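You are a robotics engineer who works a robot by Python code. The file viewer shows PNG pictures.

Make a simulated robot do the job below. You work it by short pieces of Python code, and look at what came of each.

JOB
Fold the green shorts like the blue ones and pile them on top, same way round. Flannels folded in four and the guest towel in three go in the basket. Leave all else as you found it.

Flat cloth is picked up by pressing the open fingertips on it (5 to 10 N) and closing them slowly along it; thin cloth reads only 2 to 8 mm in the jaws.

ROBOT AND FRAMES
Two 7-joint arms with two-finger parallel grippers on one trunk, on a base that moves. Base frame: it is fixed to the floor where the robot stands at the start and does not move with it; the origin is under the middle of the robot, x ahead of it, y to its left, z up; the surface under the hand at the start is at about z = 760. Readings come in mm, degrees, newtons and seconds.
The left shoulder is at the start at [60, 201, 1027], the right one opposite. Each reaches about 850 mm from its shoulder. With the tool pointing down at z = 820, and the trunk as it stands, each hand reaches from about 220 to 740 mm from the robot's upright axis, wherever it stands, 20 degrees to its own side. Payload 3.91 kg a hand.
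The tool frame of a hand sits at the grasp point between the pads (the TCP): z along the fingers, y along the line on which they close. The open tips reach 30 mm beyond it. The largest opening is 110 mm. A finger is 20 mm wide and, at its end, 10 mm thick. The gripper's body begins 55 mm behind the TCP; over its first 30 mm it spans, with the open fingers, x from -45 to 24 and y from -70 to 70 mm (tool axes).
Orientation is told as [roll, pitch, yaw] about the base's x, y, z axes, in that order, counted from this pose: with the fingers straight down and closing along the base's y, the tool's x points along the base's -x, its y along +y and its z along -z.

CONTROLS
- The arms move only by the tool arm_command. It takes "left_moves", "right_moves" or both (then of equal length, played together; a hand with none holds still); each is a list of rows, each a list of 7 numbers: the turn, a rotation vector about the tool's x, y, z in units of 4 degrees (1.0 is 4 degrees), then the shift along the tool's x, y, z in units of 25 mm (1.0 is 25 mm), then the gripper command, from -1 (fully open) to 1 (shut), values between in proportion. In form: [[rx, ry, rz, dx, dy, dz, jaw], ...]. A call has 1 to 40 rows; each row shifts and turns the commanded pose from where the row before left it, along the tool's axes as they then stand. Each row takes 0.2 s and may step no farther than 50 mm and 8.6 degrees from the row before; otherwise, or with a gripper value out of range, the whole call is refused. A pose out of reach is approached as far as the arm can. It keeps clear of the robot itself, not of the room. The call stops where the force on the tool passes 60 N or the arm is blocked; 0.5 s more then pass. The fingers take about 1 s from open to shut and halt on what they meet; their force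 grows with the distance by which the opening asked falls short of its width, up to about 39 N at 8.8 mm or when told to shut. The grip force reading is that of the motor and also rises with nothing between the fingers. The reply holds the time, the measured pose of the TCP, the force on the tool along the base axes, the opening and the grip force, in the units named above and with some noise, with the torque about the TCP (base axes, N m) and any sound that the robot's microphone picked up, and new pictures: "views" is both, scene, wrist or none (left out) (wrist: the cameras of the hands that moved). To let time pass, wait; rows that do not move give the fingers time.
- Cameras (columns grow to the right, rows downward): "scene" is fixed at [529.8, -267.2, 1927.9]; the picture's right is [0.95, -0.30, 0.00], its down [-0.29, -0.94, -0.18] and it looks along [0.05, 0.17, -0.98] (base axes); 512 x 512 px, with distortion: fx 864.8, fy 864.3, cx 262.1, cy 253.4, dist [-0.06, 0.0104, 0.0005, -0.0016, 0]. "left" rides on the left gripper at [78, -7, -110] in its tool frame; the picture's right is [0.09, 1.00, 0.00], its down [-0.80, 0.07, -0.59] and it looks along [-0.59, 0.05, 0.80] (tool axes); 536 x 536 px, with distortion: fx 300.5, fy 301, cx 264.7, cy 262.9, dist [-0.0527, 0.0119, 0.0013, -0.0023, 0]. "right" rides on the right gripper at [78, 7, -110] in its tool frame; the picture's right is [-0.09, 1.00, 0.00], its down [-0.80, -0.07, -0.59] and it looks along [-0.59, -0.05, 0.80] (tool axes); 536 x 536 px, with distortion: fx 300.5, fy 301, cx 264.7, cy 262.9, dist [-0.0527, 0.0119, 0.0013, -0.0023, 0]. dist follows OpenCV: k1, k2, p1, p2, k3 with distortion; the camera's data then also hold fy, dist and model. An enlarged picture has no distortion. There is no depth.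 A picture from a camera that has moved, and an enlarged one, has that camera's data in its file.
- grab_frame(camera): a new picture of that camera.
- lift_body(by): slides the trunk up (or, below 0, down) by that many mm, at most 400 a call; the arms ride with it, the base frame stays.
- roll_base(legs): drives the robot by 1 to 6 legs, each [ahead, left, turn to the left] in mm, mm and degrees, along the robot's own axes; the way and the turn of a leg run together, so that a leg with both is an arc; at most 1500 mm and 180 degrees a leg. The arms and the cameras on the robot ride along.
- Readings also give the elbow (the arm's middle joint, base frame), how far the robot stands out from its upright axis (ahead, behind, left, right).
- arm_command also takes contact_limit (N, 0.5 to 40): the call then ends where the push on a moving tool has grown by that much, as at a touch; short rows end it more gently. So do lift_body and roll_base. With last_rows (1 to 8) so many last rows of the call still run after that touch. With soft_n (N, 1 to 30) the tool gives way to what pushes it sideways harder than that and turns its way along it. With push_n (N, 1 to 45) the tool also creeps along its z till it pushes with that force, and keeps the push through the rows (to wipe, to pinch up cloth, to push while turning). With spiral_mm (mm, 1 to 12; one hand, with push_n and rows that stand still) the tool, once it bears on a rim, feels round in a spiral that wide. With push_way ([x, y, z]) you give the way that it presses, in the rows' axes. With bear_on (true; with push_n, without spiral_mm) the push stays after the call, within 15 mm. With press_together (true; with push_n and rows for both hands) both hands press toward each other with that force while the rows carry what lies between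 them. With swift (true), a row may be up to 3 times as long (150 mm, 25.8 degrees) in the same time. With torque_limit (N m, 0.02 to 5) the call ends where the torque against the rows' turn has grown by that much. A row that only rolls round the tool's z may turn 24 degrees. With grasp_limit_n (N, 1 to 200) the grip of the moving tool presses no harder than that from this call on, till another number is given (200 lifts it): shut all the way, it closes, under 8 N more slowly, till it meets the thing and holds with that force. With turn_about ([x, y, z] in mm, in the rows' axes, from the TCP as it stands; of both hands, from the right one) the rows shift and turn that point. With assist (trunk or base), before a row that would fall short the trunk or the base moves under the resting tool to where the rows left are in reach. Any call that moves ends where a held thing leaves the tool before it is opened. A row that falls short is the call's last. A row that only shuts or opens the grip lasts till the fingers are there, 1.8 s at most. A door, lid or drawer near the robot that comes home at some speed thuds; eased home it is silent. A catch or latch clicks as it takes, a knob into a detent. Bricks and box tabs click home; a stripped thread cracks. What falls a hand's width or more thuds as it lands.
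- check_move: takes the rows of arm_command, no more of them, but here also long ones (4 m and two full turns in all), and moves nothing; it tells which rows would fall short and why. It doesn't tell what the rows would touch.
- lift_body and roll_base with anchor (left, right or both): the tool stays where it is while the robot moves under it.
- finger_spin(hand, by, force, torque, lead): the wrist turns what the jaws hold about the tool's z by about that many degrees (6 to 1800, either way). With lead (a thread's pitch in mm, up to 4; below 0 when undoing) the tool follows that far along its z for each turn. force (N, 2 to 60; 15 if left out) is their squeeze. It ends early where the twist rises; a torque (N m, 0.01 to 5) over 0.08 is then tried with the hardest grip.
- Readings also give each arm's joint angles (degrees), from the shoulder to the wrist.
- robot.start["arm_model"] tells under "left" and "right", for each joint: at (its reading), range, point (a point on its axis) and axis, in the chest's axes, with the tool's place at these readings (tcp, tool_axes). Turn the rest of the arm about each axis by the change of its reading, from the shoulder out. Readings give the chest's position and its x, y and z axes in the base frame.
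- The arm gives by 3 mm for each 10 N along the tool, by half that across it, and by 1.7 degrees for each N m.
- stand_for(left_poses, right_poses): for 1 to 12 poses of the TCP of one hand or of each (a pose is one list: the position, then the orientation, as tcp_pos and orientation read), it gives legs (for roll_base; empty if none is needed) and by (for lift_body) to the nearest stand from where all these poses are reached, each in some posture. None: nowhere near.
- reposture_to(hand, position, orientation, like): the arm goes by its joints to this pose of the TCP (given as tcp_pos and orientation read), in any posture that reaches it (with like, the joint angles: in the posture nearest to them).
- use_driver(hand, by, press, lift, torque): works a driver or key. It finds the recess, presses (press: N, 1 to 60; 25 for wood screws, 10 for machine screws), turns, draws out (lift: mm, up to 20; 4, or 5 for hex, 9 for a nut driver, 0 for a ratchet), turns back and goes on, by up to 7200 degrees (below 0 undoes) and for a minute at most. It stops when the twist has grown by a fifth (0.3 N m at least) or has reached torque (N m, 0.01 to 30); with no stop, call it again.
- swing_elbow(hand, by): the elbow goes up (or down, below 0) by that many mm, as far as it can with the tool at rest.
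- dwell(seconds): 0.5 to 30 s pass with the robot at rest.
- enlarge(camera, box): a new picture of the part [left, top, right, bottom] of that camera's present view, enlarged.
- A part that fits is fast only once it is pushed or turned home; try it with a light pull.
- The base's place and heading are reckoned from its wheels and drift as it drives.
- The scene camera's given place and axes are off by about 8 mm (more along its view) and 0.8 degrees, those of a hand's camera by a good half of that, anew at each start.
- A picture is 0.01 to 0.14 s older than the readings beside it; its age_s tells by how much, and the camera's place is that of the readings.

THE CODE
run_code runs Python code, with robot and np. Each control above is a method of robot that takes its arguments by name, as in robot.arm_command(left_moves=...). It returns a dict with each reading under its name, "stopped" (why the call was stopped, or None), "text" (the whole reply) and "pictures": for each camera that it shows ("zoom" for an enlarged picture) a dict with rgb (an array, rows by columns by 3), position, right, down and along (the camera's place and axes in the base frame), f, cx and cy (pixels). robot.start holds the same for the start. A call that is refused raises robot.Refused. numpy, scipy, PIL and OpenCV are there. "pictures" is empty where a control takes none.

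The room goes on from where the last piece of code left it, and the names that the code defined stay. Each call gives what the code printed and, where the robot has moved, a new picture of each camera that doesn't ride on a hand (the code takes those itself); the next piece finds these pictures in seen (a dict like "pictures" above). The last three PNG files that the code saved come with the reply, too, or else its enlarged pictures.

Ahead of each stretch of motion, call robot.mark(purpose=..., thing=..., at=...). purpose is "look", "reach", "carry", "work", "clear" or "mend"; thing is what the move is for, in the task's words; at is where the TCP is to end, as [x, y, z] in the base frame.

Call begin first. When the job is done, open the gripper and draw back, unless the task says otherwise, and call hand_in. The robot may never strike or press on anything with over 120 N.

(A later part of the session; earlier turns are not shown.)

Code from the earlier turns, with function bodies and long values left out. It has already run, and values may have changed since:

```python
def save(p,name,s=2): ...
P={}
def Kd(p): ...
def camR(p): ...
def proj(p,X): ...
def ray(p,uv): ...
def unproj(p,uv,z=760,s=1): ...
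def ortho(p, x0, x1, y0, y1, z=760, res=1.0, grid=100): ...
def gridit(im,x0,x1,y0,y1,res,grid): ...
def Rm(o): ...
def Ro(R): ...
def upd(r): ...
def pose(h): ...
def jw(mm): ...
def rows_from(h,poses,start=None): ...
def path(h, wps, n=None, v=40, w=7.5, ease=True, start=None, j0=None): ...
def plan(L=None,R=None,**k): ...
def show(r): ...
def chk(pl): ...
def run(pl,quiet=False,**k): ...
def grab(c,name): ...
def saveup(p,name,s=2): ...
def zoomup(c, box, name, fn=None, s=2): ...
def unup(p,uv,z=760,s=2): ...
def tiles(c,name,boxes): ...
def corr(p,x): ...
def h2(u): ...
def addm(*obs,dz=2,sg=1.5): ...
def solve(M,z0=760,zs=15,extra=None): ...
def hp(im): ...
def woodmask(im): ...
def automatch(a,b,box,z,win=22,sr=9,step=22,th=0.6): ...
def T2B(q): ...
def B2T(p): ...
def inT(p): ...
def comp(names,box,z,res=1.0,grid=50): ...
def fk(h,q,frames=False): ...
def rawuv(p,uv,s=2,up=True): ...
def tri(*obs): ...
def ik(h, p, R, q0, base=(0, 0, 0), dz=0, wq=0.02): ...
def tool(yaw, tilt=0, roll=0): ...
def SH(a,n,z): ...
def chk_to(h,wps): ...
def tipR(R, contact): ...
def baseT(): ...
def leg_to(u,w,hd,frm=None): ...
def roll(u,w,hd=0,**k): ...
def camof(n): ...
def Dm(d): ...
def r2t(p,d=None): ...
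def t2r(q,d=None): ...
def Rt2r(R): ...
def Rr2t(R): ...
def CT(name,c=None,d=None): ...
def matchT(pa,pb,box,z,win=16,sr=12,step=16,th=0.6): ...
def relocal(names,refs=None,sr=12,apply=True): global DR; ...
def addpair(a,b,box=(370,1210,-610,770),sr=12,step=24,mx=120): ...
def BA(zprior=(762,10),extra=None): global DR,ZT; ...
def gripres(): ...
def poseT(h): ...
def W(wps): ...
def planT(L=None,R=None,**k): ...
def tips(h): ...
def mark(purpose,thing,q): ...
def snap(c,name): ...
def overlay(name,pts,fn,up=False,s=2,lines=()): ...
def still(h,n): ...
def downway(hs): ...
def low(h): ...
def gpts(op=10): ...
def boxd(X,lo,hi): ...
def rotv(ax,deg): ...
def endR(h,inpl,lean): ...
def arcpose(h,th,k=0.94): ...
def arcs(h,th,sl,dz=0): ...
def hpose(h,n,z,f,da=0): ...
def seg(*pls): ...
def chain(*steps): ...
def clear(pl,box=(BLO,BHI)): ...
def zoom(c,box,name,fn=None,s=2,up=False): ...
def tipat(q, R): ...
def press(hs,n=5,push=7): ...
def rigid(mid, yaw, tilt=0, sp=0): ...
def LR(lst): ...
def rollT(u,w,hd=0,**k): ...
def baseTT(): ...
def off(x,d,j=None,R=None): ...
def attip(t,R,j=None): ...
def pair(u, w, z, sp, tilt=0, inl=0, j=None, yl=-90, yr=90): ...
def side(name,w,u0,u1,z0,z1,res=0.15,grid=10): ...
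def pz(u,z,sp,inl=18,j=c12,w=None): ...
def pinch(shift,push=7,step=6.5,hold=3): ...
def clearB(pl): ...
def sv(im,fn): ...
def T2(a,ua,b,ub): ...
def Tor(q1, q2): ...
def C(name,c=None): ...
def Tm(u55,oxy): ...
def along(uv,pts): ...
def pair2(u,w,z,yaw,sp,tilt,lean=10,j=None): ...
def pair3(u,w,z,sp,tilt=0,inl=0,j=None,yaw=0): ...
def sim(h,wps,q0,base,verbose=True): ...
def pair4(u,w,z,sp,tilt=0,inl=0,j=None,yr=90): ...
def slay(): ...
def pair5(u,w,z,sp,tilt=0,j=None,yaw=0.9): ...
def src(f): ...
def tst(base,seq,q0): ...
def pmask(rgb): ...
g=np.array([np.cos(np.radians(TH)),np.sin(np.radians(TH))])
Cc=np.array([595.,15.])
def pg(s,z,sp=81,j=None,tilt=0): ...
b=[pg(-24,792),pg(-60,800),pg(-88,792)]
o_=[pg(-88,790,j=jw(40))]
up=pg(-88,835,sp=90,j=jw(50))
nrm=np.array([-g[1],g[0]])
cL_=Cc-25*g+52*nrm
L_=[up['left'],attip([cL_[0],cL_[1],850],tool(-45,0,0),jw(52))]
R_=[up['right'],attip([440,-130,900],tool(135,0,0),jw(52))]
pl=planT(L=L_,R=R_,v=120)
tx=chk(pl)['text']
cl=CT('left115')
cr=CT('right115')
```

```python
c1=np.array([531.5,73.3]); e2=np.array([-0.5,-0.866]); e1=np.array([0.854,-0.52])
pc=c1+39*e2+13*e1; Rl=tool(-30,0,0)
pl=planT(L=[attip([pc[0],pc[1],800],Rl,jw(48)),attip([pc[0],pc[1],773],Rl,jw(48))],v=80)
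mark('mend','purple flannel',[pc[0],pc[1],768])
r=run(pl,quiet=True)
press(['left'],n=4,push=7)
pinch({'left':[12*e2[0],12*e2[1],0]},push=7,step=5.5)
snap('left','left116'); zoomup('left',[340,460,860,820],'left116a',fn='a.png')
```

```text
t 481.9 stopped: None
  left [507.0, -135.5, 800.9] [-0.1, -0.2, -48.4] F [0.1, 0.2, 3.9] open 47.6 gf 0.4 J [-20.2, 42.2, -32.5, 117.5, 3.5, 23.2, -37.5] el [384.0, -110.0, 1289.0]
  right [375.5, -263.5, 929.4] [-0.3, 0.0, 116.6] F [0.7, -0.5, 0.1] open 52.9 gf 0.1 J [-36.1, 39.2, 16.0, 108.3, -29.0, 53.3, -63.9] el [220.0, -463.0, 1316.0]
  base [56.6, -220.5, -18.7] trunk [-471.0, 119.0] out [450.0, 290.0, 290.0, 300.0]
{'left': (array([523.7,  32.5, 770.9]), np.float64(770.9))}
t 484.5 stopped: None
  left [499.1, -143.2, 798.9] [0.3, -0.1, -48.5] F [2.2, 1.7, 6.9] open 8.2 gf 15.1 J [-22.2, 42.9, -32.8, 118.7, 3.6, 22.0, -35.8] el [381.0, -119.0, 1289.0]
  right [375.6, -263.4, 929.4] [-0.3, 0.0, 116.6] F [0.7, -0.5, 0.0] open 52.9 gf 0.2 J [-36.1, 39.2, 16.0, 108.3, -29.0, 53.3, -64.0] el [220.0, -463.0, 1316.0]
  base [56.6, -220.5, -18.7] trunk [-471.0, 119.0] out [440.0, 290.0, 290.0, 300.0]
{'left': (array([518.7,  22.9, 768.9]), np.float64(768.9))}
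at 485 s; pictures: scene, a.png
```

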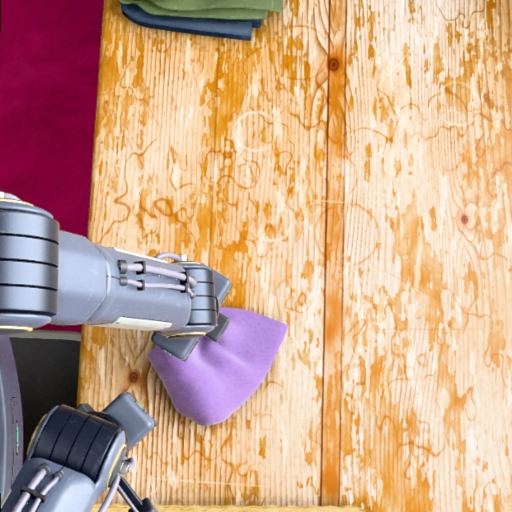

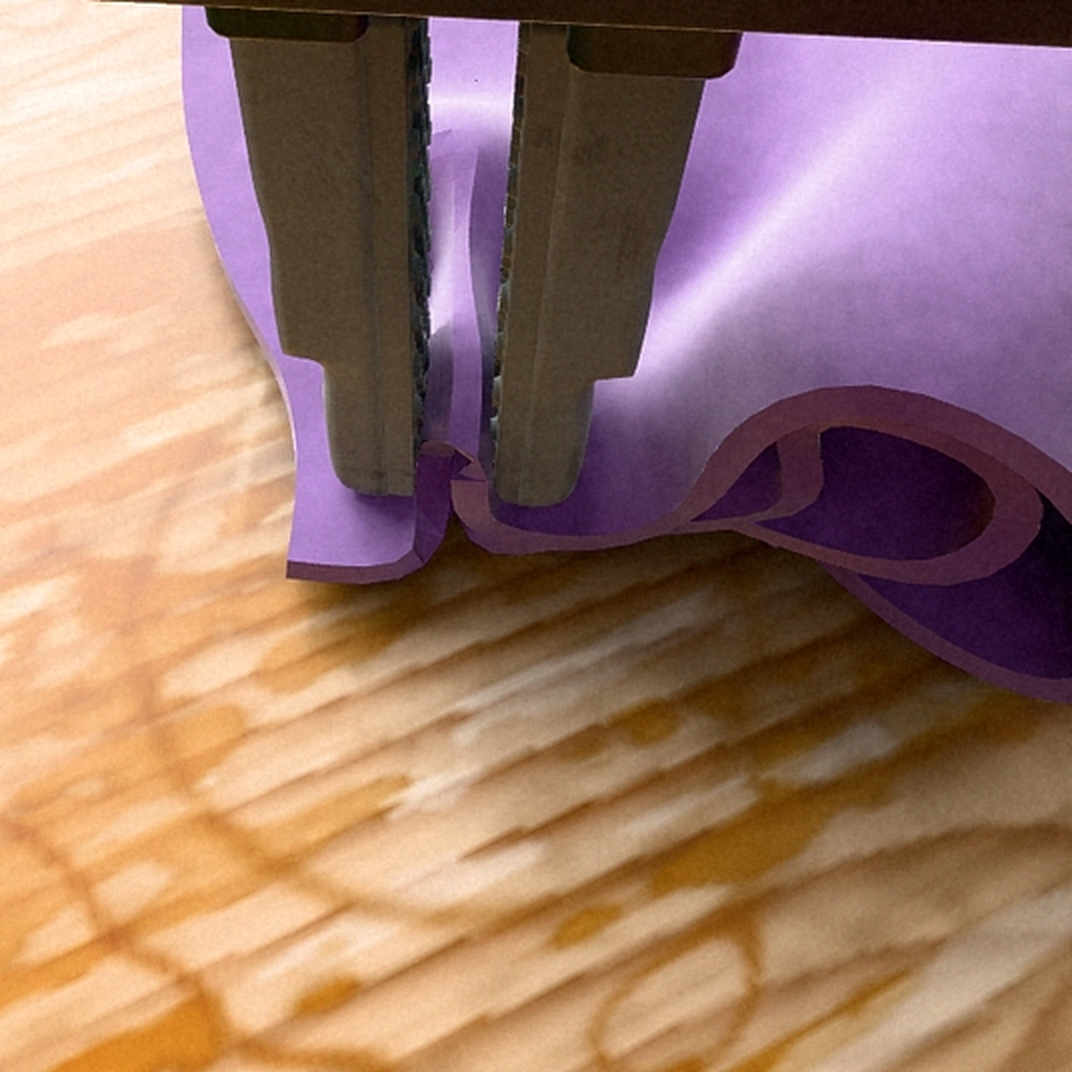

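```python
pl=planT(L=[attip([530,40,830],tool(-30,0,0),None),attip([570,85,940],tool(-33,0,0),None),attip([610,130,1020],tool(-35,0,0),None)],v=110)
tx=chk(pl)['text']
mark('mend','purple flannel',[610,130,1020])
r=run(pl)
snap('left','left117'); snap('right','right117'); snap('scene','sc117')
saveup(P['left117'],'l117.png',2); saveup(P['right117'],'r117.png',2)
```

```text
every row is in reach
t 487.3 stopped: None
  left [618.6, -69.4, 1047.1] [-0.2, 0.0, -53.2] F [-0.3, 0.1, -0.3] open 8.0 gf 14.1 J [-22.9, 24.5, -41.1, 81.7, -3.6, 74.1, -48.2] el [318.0, -43.0, 1335.0]
  right [375.7, -263.2, 929.4] [-0.3, 0.0, 116.6] F [0.7, -0.5, 0.0] open 52.9 gf 0.1 J [-36.1, 39.2, 16.0, 108.3, -29.0, 53.2, -63.9] el [220.0, -463.0, 1317.0]
  base [56.6, -220.5, -18.7] trunk [-471.0, 119.0] out [530.0, 290.0, 390.0, 300.0]
at 489 s; pictures: scene, l117.png, r117.png
```

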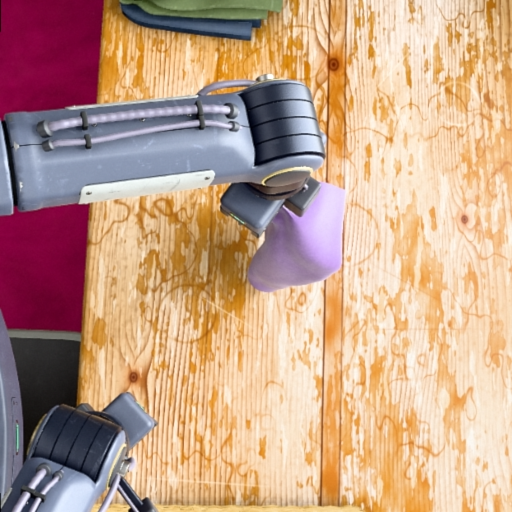

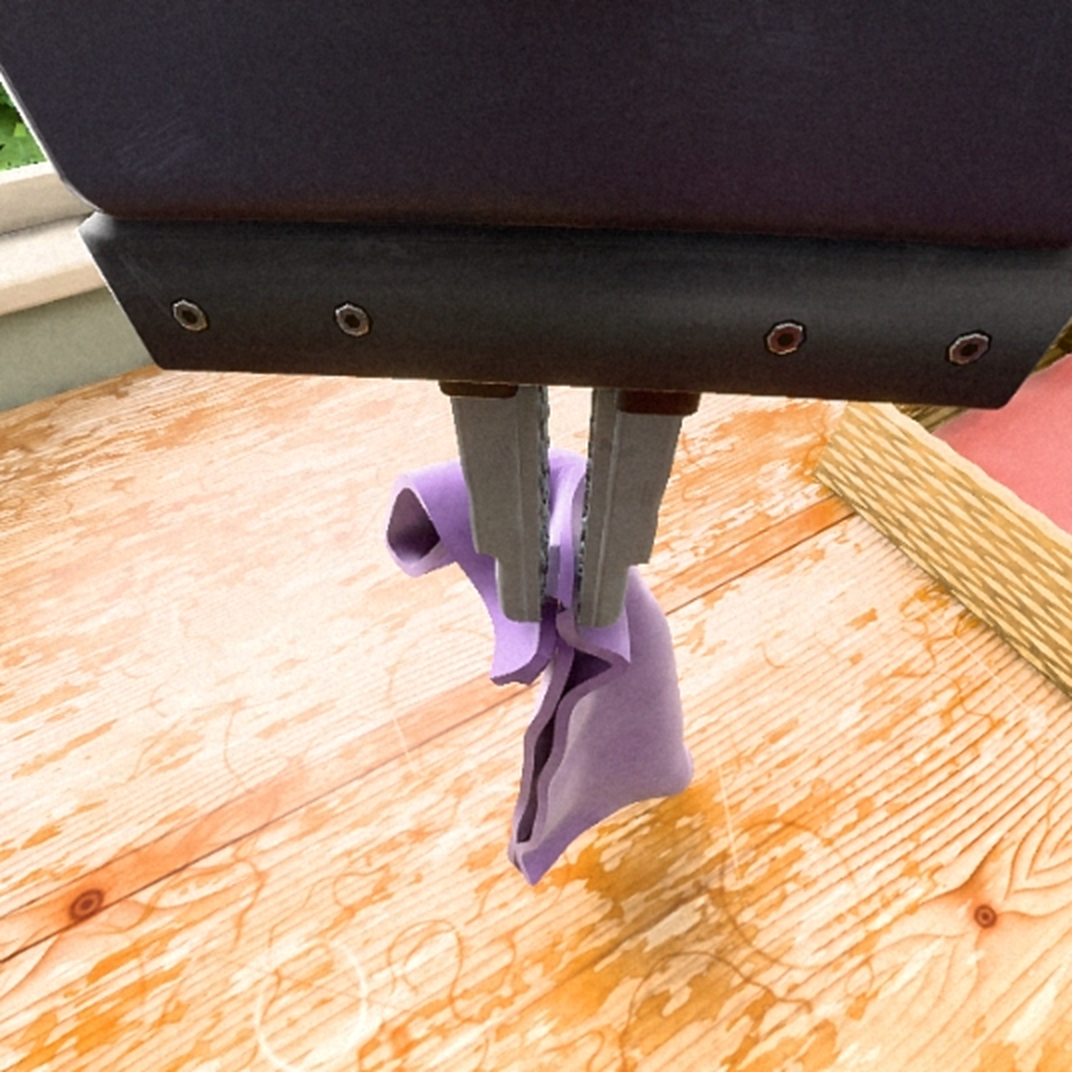

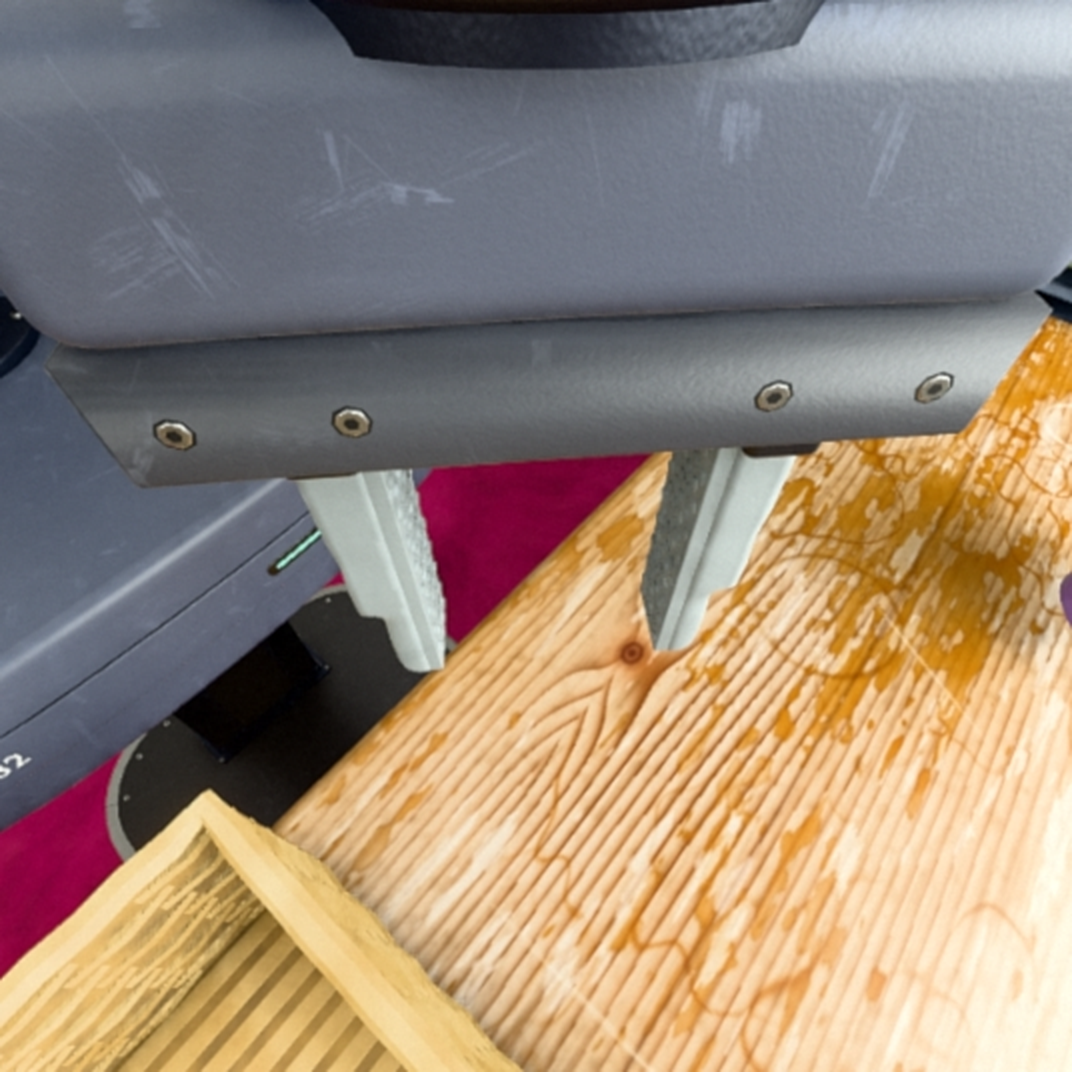

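```python
zoomup('left',[420,590,740,910],'left117a',fn='a.png')
zoomup('left',[360,420,680,740],'left117b',fn='b.png')
zoom('scene',[220,150,380,310],'sc117z',fn='c.png')
cl=CT('left117')
for uv in [(533,883),(511,855),(690,780)]:
    for z in (830,800,780,765): print(uv,z,unup(cl,uv,z))
```

```text
(533, 883) 830 [[572.8 162.  830. ]]
(533, 883) 800 [[576.  160.7 800. ]]
(533, 883) 780 [[578.2 159.8 780. ]]
(533, 883) 765 [[579.9 159.2 765. ]]
(511, 855) 830 [[588.7 165.2 830. ]]
(511, 855) 800 [[593.5 164.2 800. ]]
(511, 855) 780 [[596.7 163.6 780. ]]
(511, 855) 765 [[599.1 163.1 765. ]]
(690, 780) 830 [[573.8  67.9 830. ]]
(690, 780) 800 [[577.2  57.8 800. ]]
(690, 780) 780 [[579.4  51.1 780. ]]
(690, 780) 765 [[581.1  46.  765. ]]
at 491 s; pictures: a.png, b.png, c.png
```

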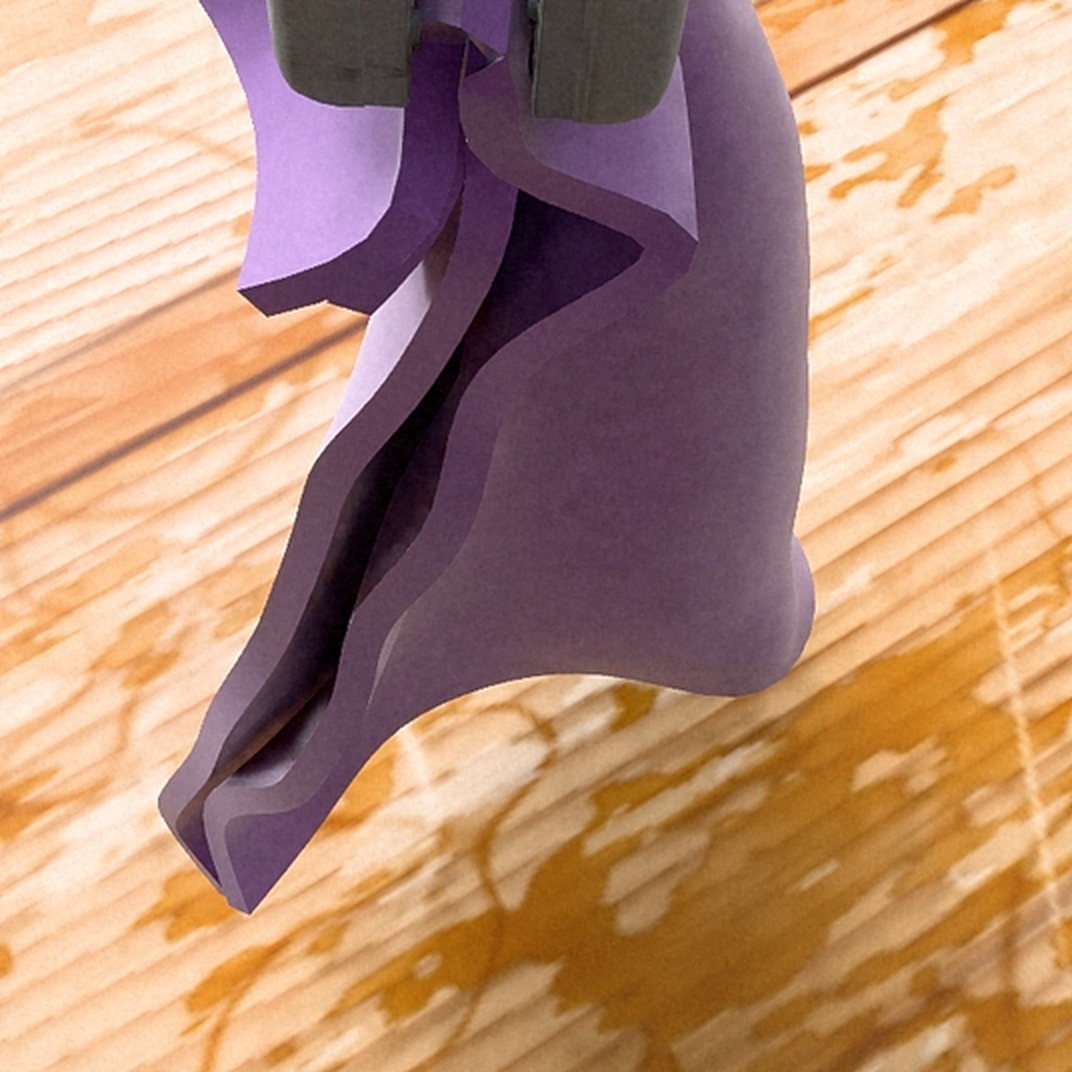

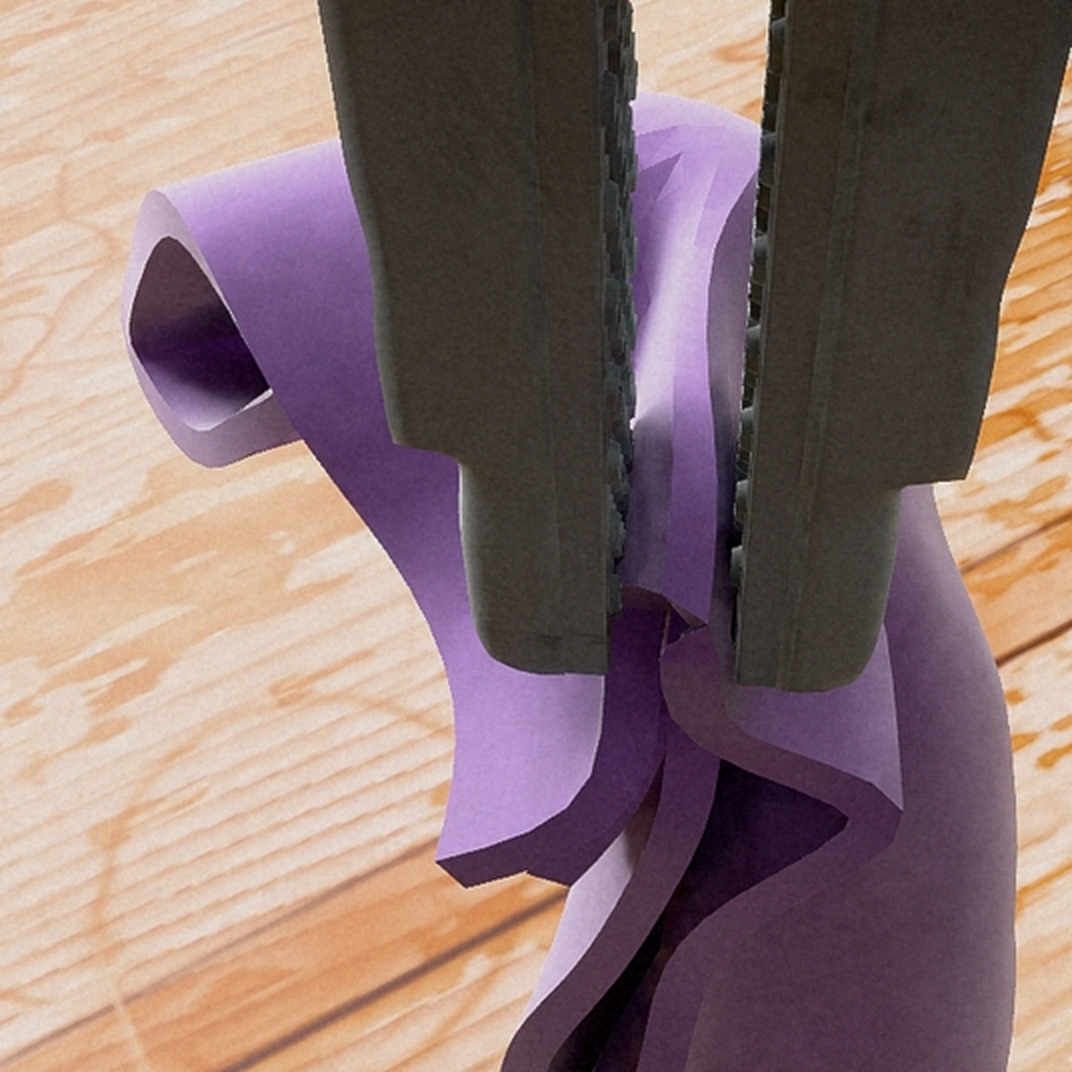

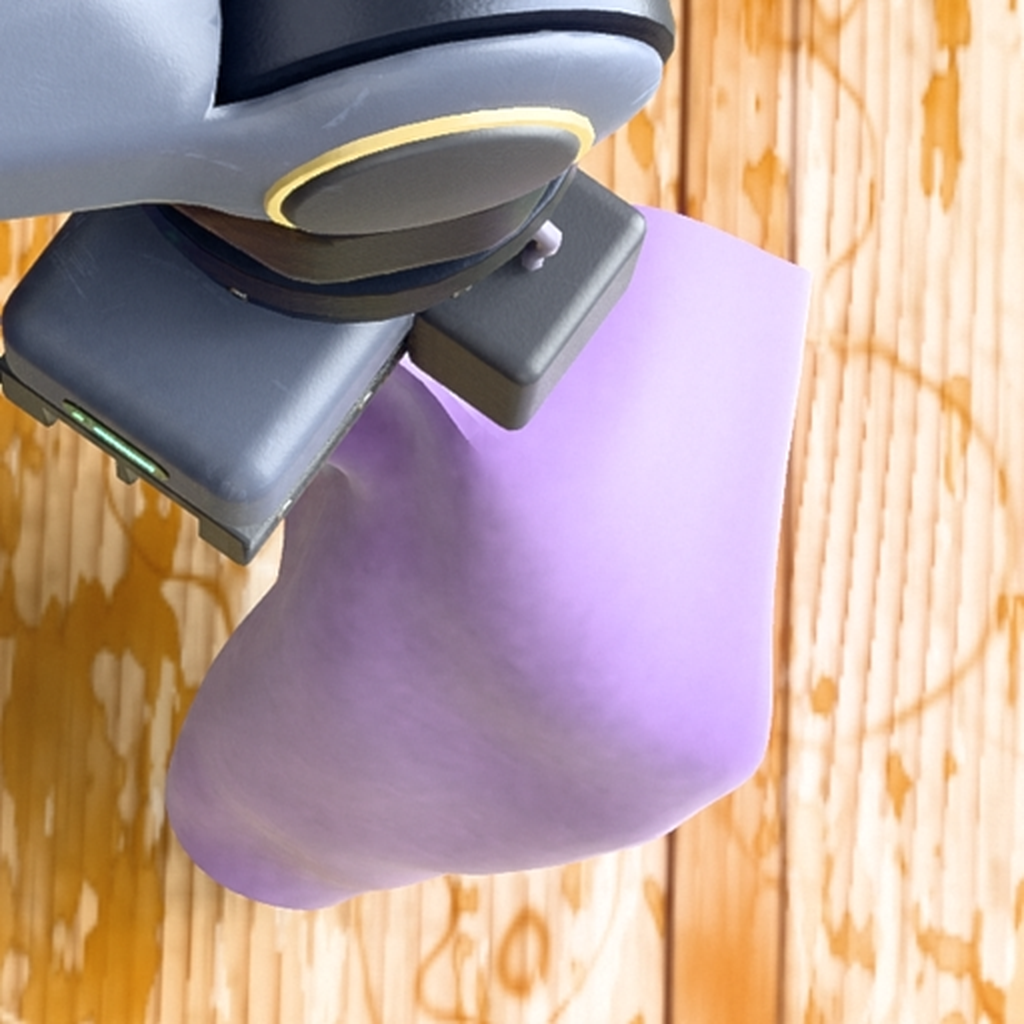

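```python
La=[attip([610,50,1070],tool(-38,0,0),None),attip([595,-105,1060],tool(-42,0,0),None)]
Ra=[attip([420,-200,945],tool(135,0,0),jw(52)),attip([410,-270,970],tool(135,0,0),jw(52))]
Lb=[attip([600,-60,1015],tool(-42,0,0),None),attip([607,10,955],tool(-42,0,0),None),attip([617,100,865],tool(-42,0,0),None),attip([622,160,805],tool(-42,0,0),None),attip([622,190,785],tool(-42,0,0),None)]
pl=chain((La,Ra,dict(v=130)),(Lb,None,dict(v=100)))
tx=chk(pl)['text']; clearB(pl); print(tx[:300])
if 'every row' in tx:
    mark('mend','purple flannel',[622,190,785])
    r=run(pl)
snap('left','left118'); snap('right','right118'); snap('scene','sc118')
saveup(P['left118'],'l118.png',2)
zoom('scene',[130,140,400,410],'sc118z',fn='c.png')
```

```text
Traceback (most recent call last):
  File "code193", line 5, in <module>
    tx=chk(pl)['text']; clearB(pl); print(tx[:300])
       ~~~^^^^
  File "code3", line 54, in chk
    r=robot.check_move(**{h+'_moves':rows_from(h,ps) for h,ps in pl.items()}); print(r['text']); return r
Refused: give rows for one hand, or as many for the one as for the other
at 491 s; pictures: none, as the robot has not moved
```

```python
Rb=[Ra[-1]]*len(Lb)
pl=chain((La,Ra,dict(v=130)),(Lb,Rb,dict(v=100)))
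tx=chk(pl)['text']; clearB(pl); print(tx[:300])
if 'every row' in tx:
    mark('mend','purple flannel',[622,190,785])
    r=run(pl)
snap('left','left118'); snap('right','right118'); snap('scene','sc118')
saveup(P['left118'],'l118.png',2)
zoom('scene',[130,140,400,410],'sc118z',fn='c.png')
```

```text
every row is in reach
left 17 rows {'near': 288, 'far': 247, 'left': 210, 'right': 502} min z 787.0
right 17 rows {'near': 67, 'far': 274, 'left': 64, 'right': 308} min z 908.9
hands apart 132
every row is in reach
t 494.9 stopped: None
  left [650.1, -17.1, 814.1] [0.0, -0.1, -60.5] F [-0.2, -0.1, 0.3] open 7.8 gf 13.9 J [3.8, 45.4, -28.7, 87.1, 2.6, 42.9, -66.8] el [437.0, -39.0, 1245.0]
  right [303.4, -386.8, 1000.2] [0.2, 0.1, 116.5] F [0.8, -0.3, -0.1] open 52.9 gf 0.1 J [-22.3, 10.6, 18.0, 122.8, -21.1, 62.3, -82.8] el [72.0, -539.0, 1347.0]
  base [56.6, -220.5, -18.7] trunk [-471.0, 119.0] out [550.0, 290.0, 460.0, 370.0]
at 495 s; pictures: scene, l118.png, c.png
```

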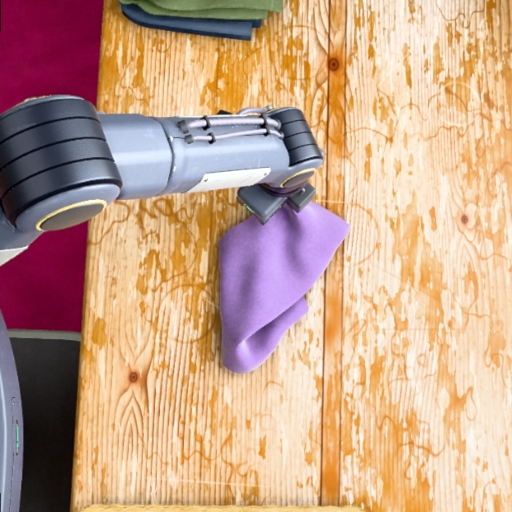

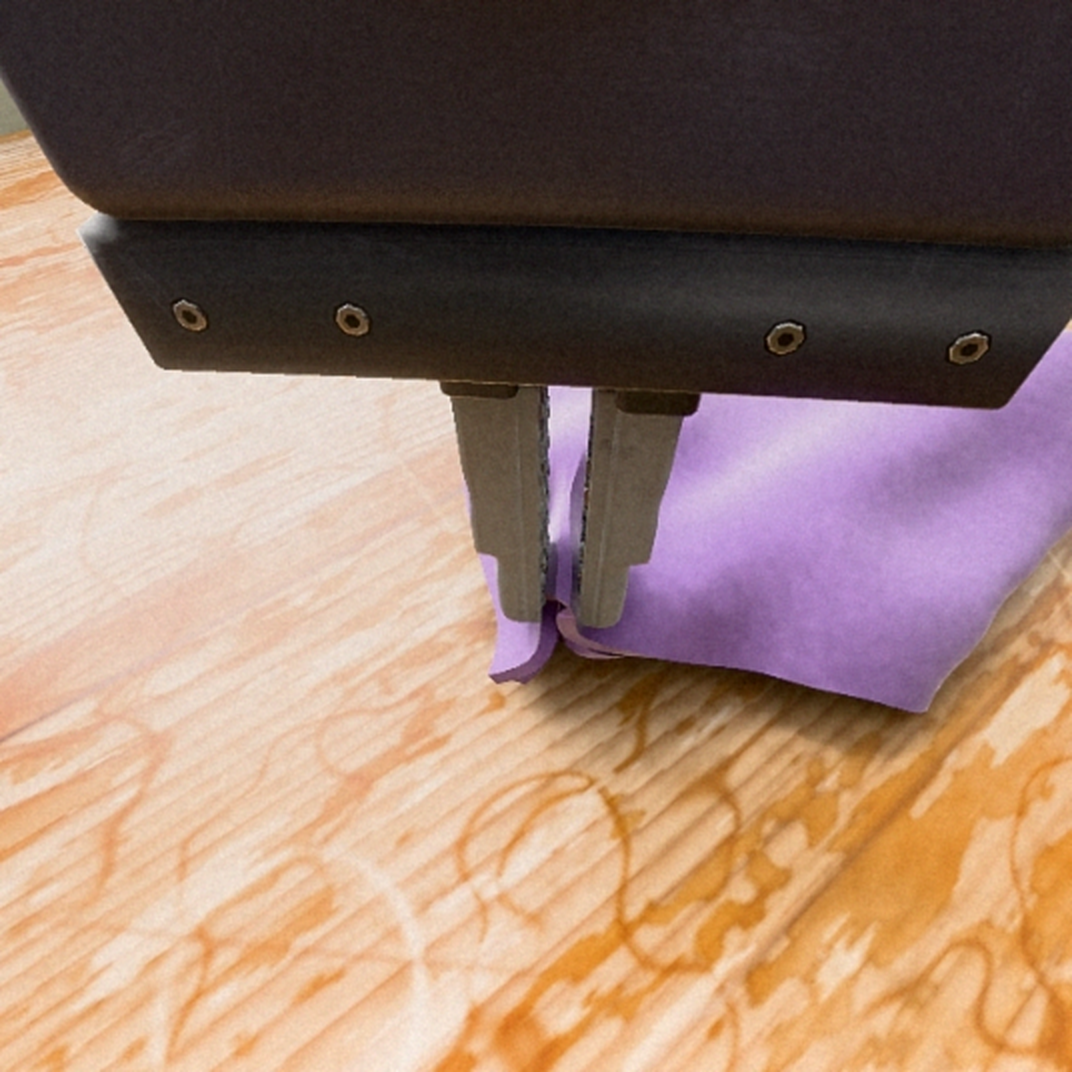

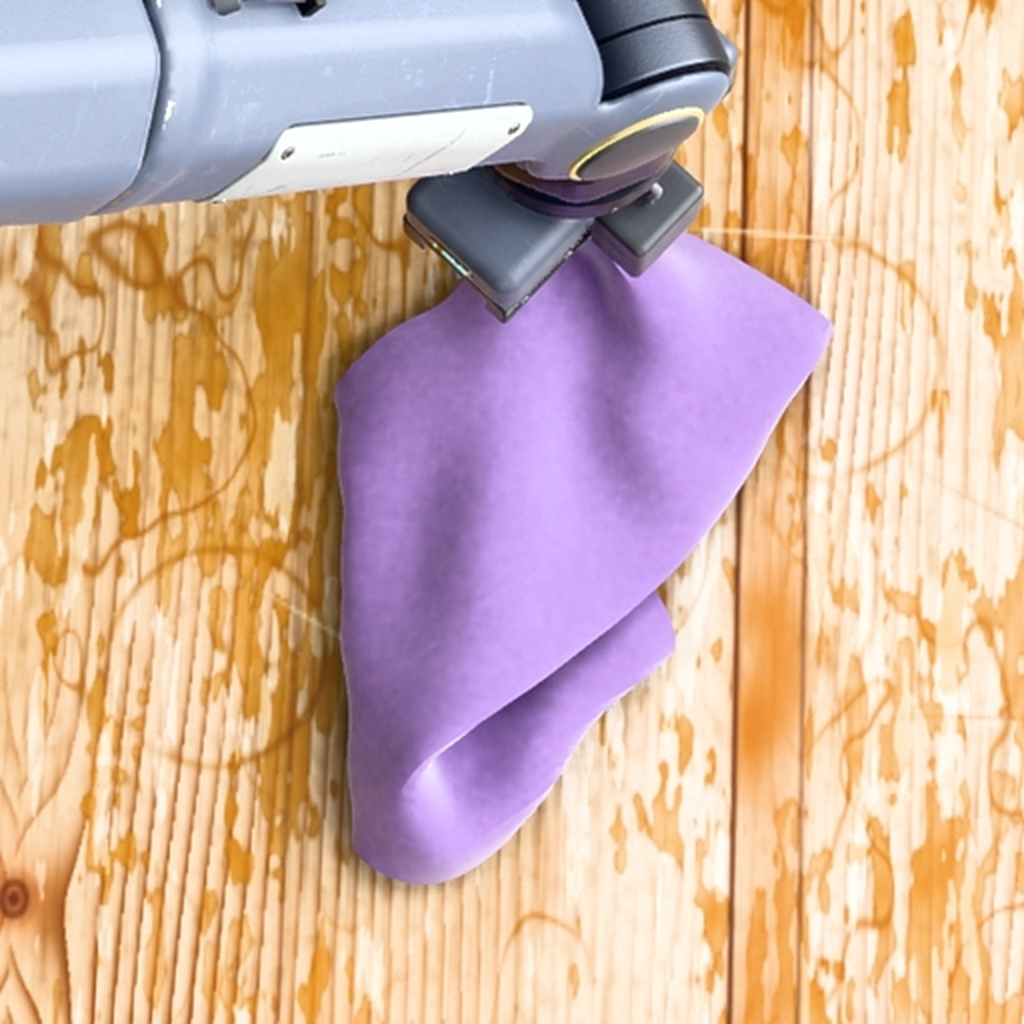

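```python
La=[attip([610,150,880],tool(-42,0,0),None),attip([570,70,1010],tool(-44,0,0),None),attip([490,20,1080],tool(-46,0,0),None)]
pl=planT(L=La,v=130)
tx=chk(pl)['text']; clearB(pl)
mark('mend','purple flannel',[490,20,1080])
r=run(pl)
robot.dwell(seconds=0.5)
snap('left','left119'); snap('right','right119'); snap('scene','sc119')
zoomup('left',[340,420,840,920],'left119a',fn='a.png')
saveup(P['right119'],'r119.png',2)
cl=CT('left119')
```

```text
every row is in reach
left 10 rows {'near': 325, 'far': 332, 'left': 305, 'right': 619} min z 802.9
t 497.7 stopped: None
  left [471.5, -138.7, 1110.5] [-0.1, 0.2, -64.2] F [0.1, 0.3, -0.1] open 7.8 gf 13.1 J [-43.9, 2.2, -29.2, 100.3, -18.5, 83.6, -27.6] el [222.0, 46.0, 1348.0]
  right [303.5, -387.2, 1000.1] [0.3, 0.1, 116.5] F [0.8, -0.3, 0.0] open 52.9 gf 0.0 J [-22.2, 10.8, 17.9, 122.6, -21.1, 62.4, -82.9] el [73.0, -539.0, 1347.0]
  base [56.6, -220.5, -18.7] trunk [-471.0, 119.0] out [420.0, 290.0, 380.0, 370.0]
at 500 s; pictures: scene, a.png, r119.png
```

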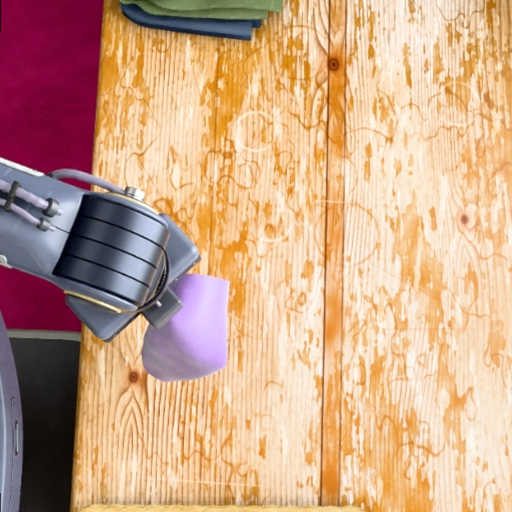

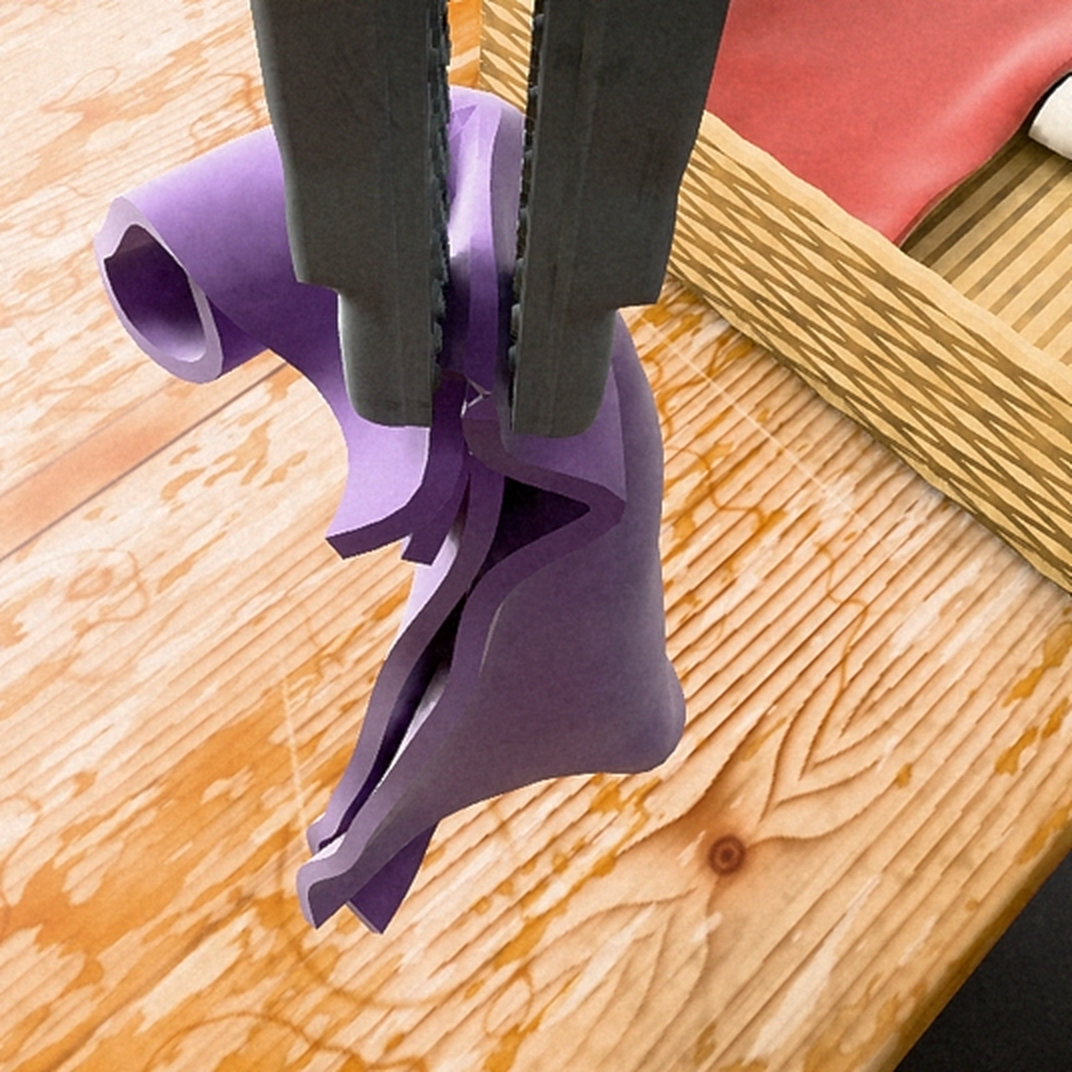

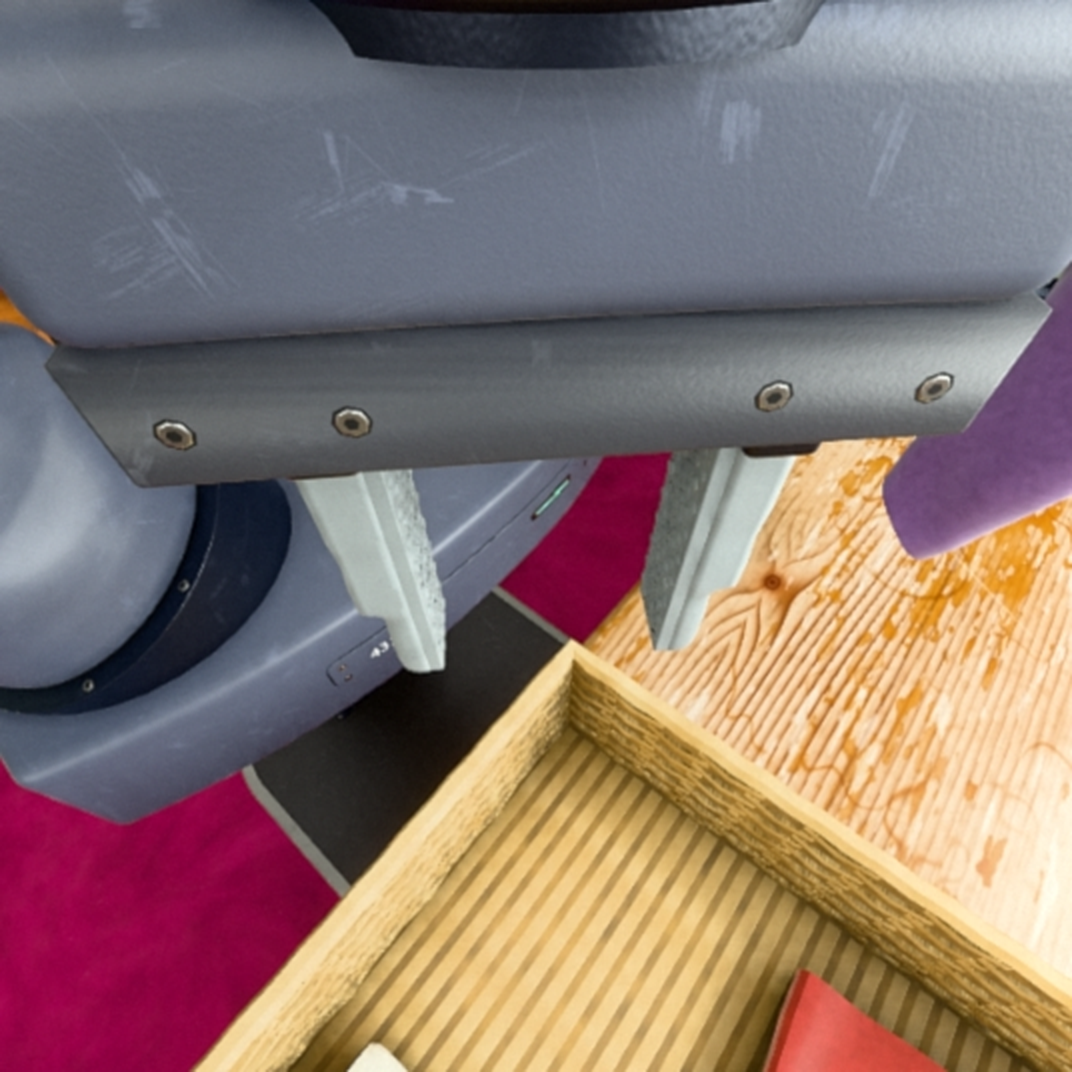

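```python
La=[attip([460,25,1065],tool(-12,0,0),None)]
Lb=[attip([520,20,1015],tool(-12,0,0),None),attip([620,12,930],tool(-24,0,0),None),attip([720,4,845],tool(-45,0,0),None),attip([785,0,795],tool(-62,0,0),None)]
pl=chain((La,None,dict(v=90)),(Lb,None,dict(v=100)))
tx=chk(pl)['text']; clearB(pl); print(tx[:300])
if 'every row' in tx:
    mark('mend','purple flannel',[785,0,795])
    r=run(pl)
snap('left','left120'); snap('right','right120'); snap('scene','sc120')
saveup(P['left120'],'l120.png',2); saveup(P['right120'],'r120.png',2)
zoom('scene',[160,230,430,500],'sc120z',fn='c.png')
```

```text
every row is in reach
left 21 rows {'near': 293, 'far': 146, 'left': 146, 'right': 522} min z 797.0
every row is in reach
t 507.8 stopped: None
  left [745.8, -248.0, 825.8] [0.2, 0.0, -80.3] F [0.1, 0.2, 0.5] open 7.8 gf 13.2 J [-5.6, 68.4, -14.6, 46.3, -7.2, 65.9, -58.3] el [478.0, -141.0, 1155.0]
  right [303.3, -387.3, 1000.1] [0.2, 0.1, 116.6] F [0.7, -0.3, 0.0] open 52.9 gf 0.1 J [-22.3, 10.6, 18.0, 122.8, -21.0, 62.4, -82.8] el [72.0, -539.0, 1347.0]
  base [56.6, -220.5, -18.7] trunk [-471.0, 119.0] out [720.0, 290.0, 290.0, 370.0]
at 508 s; pictures: scene, l120.png, r120.png, c.png
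```

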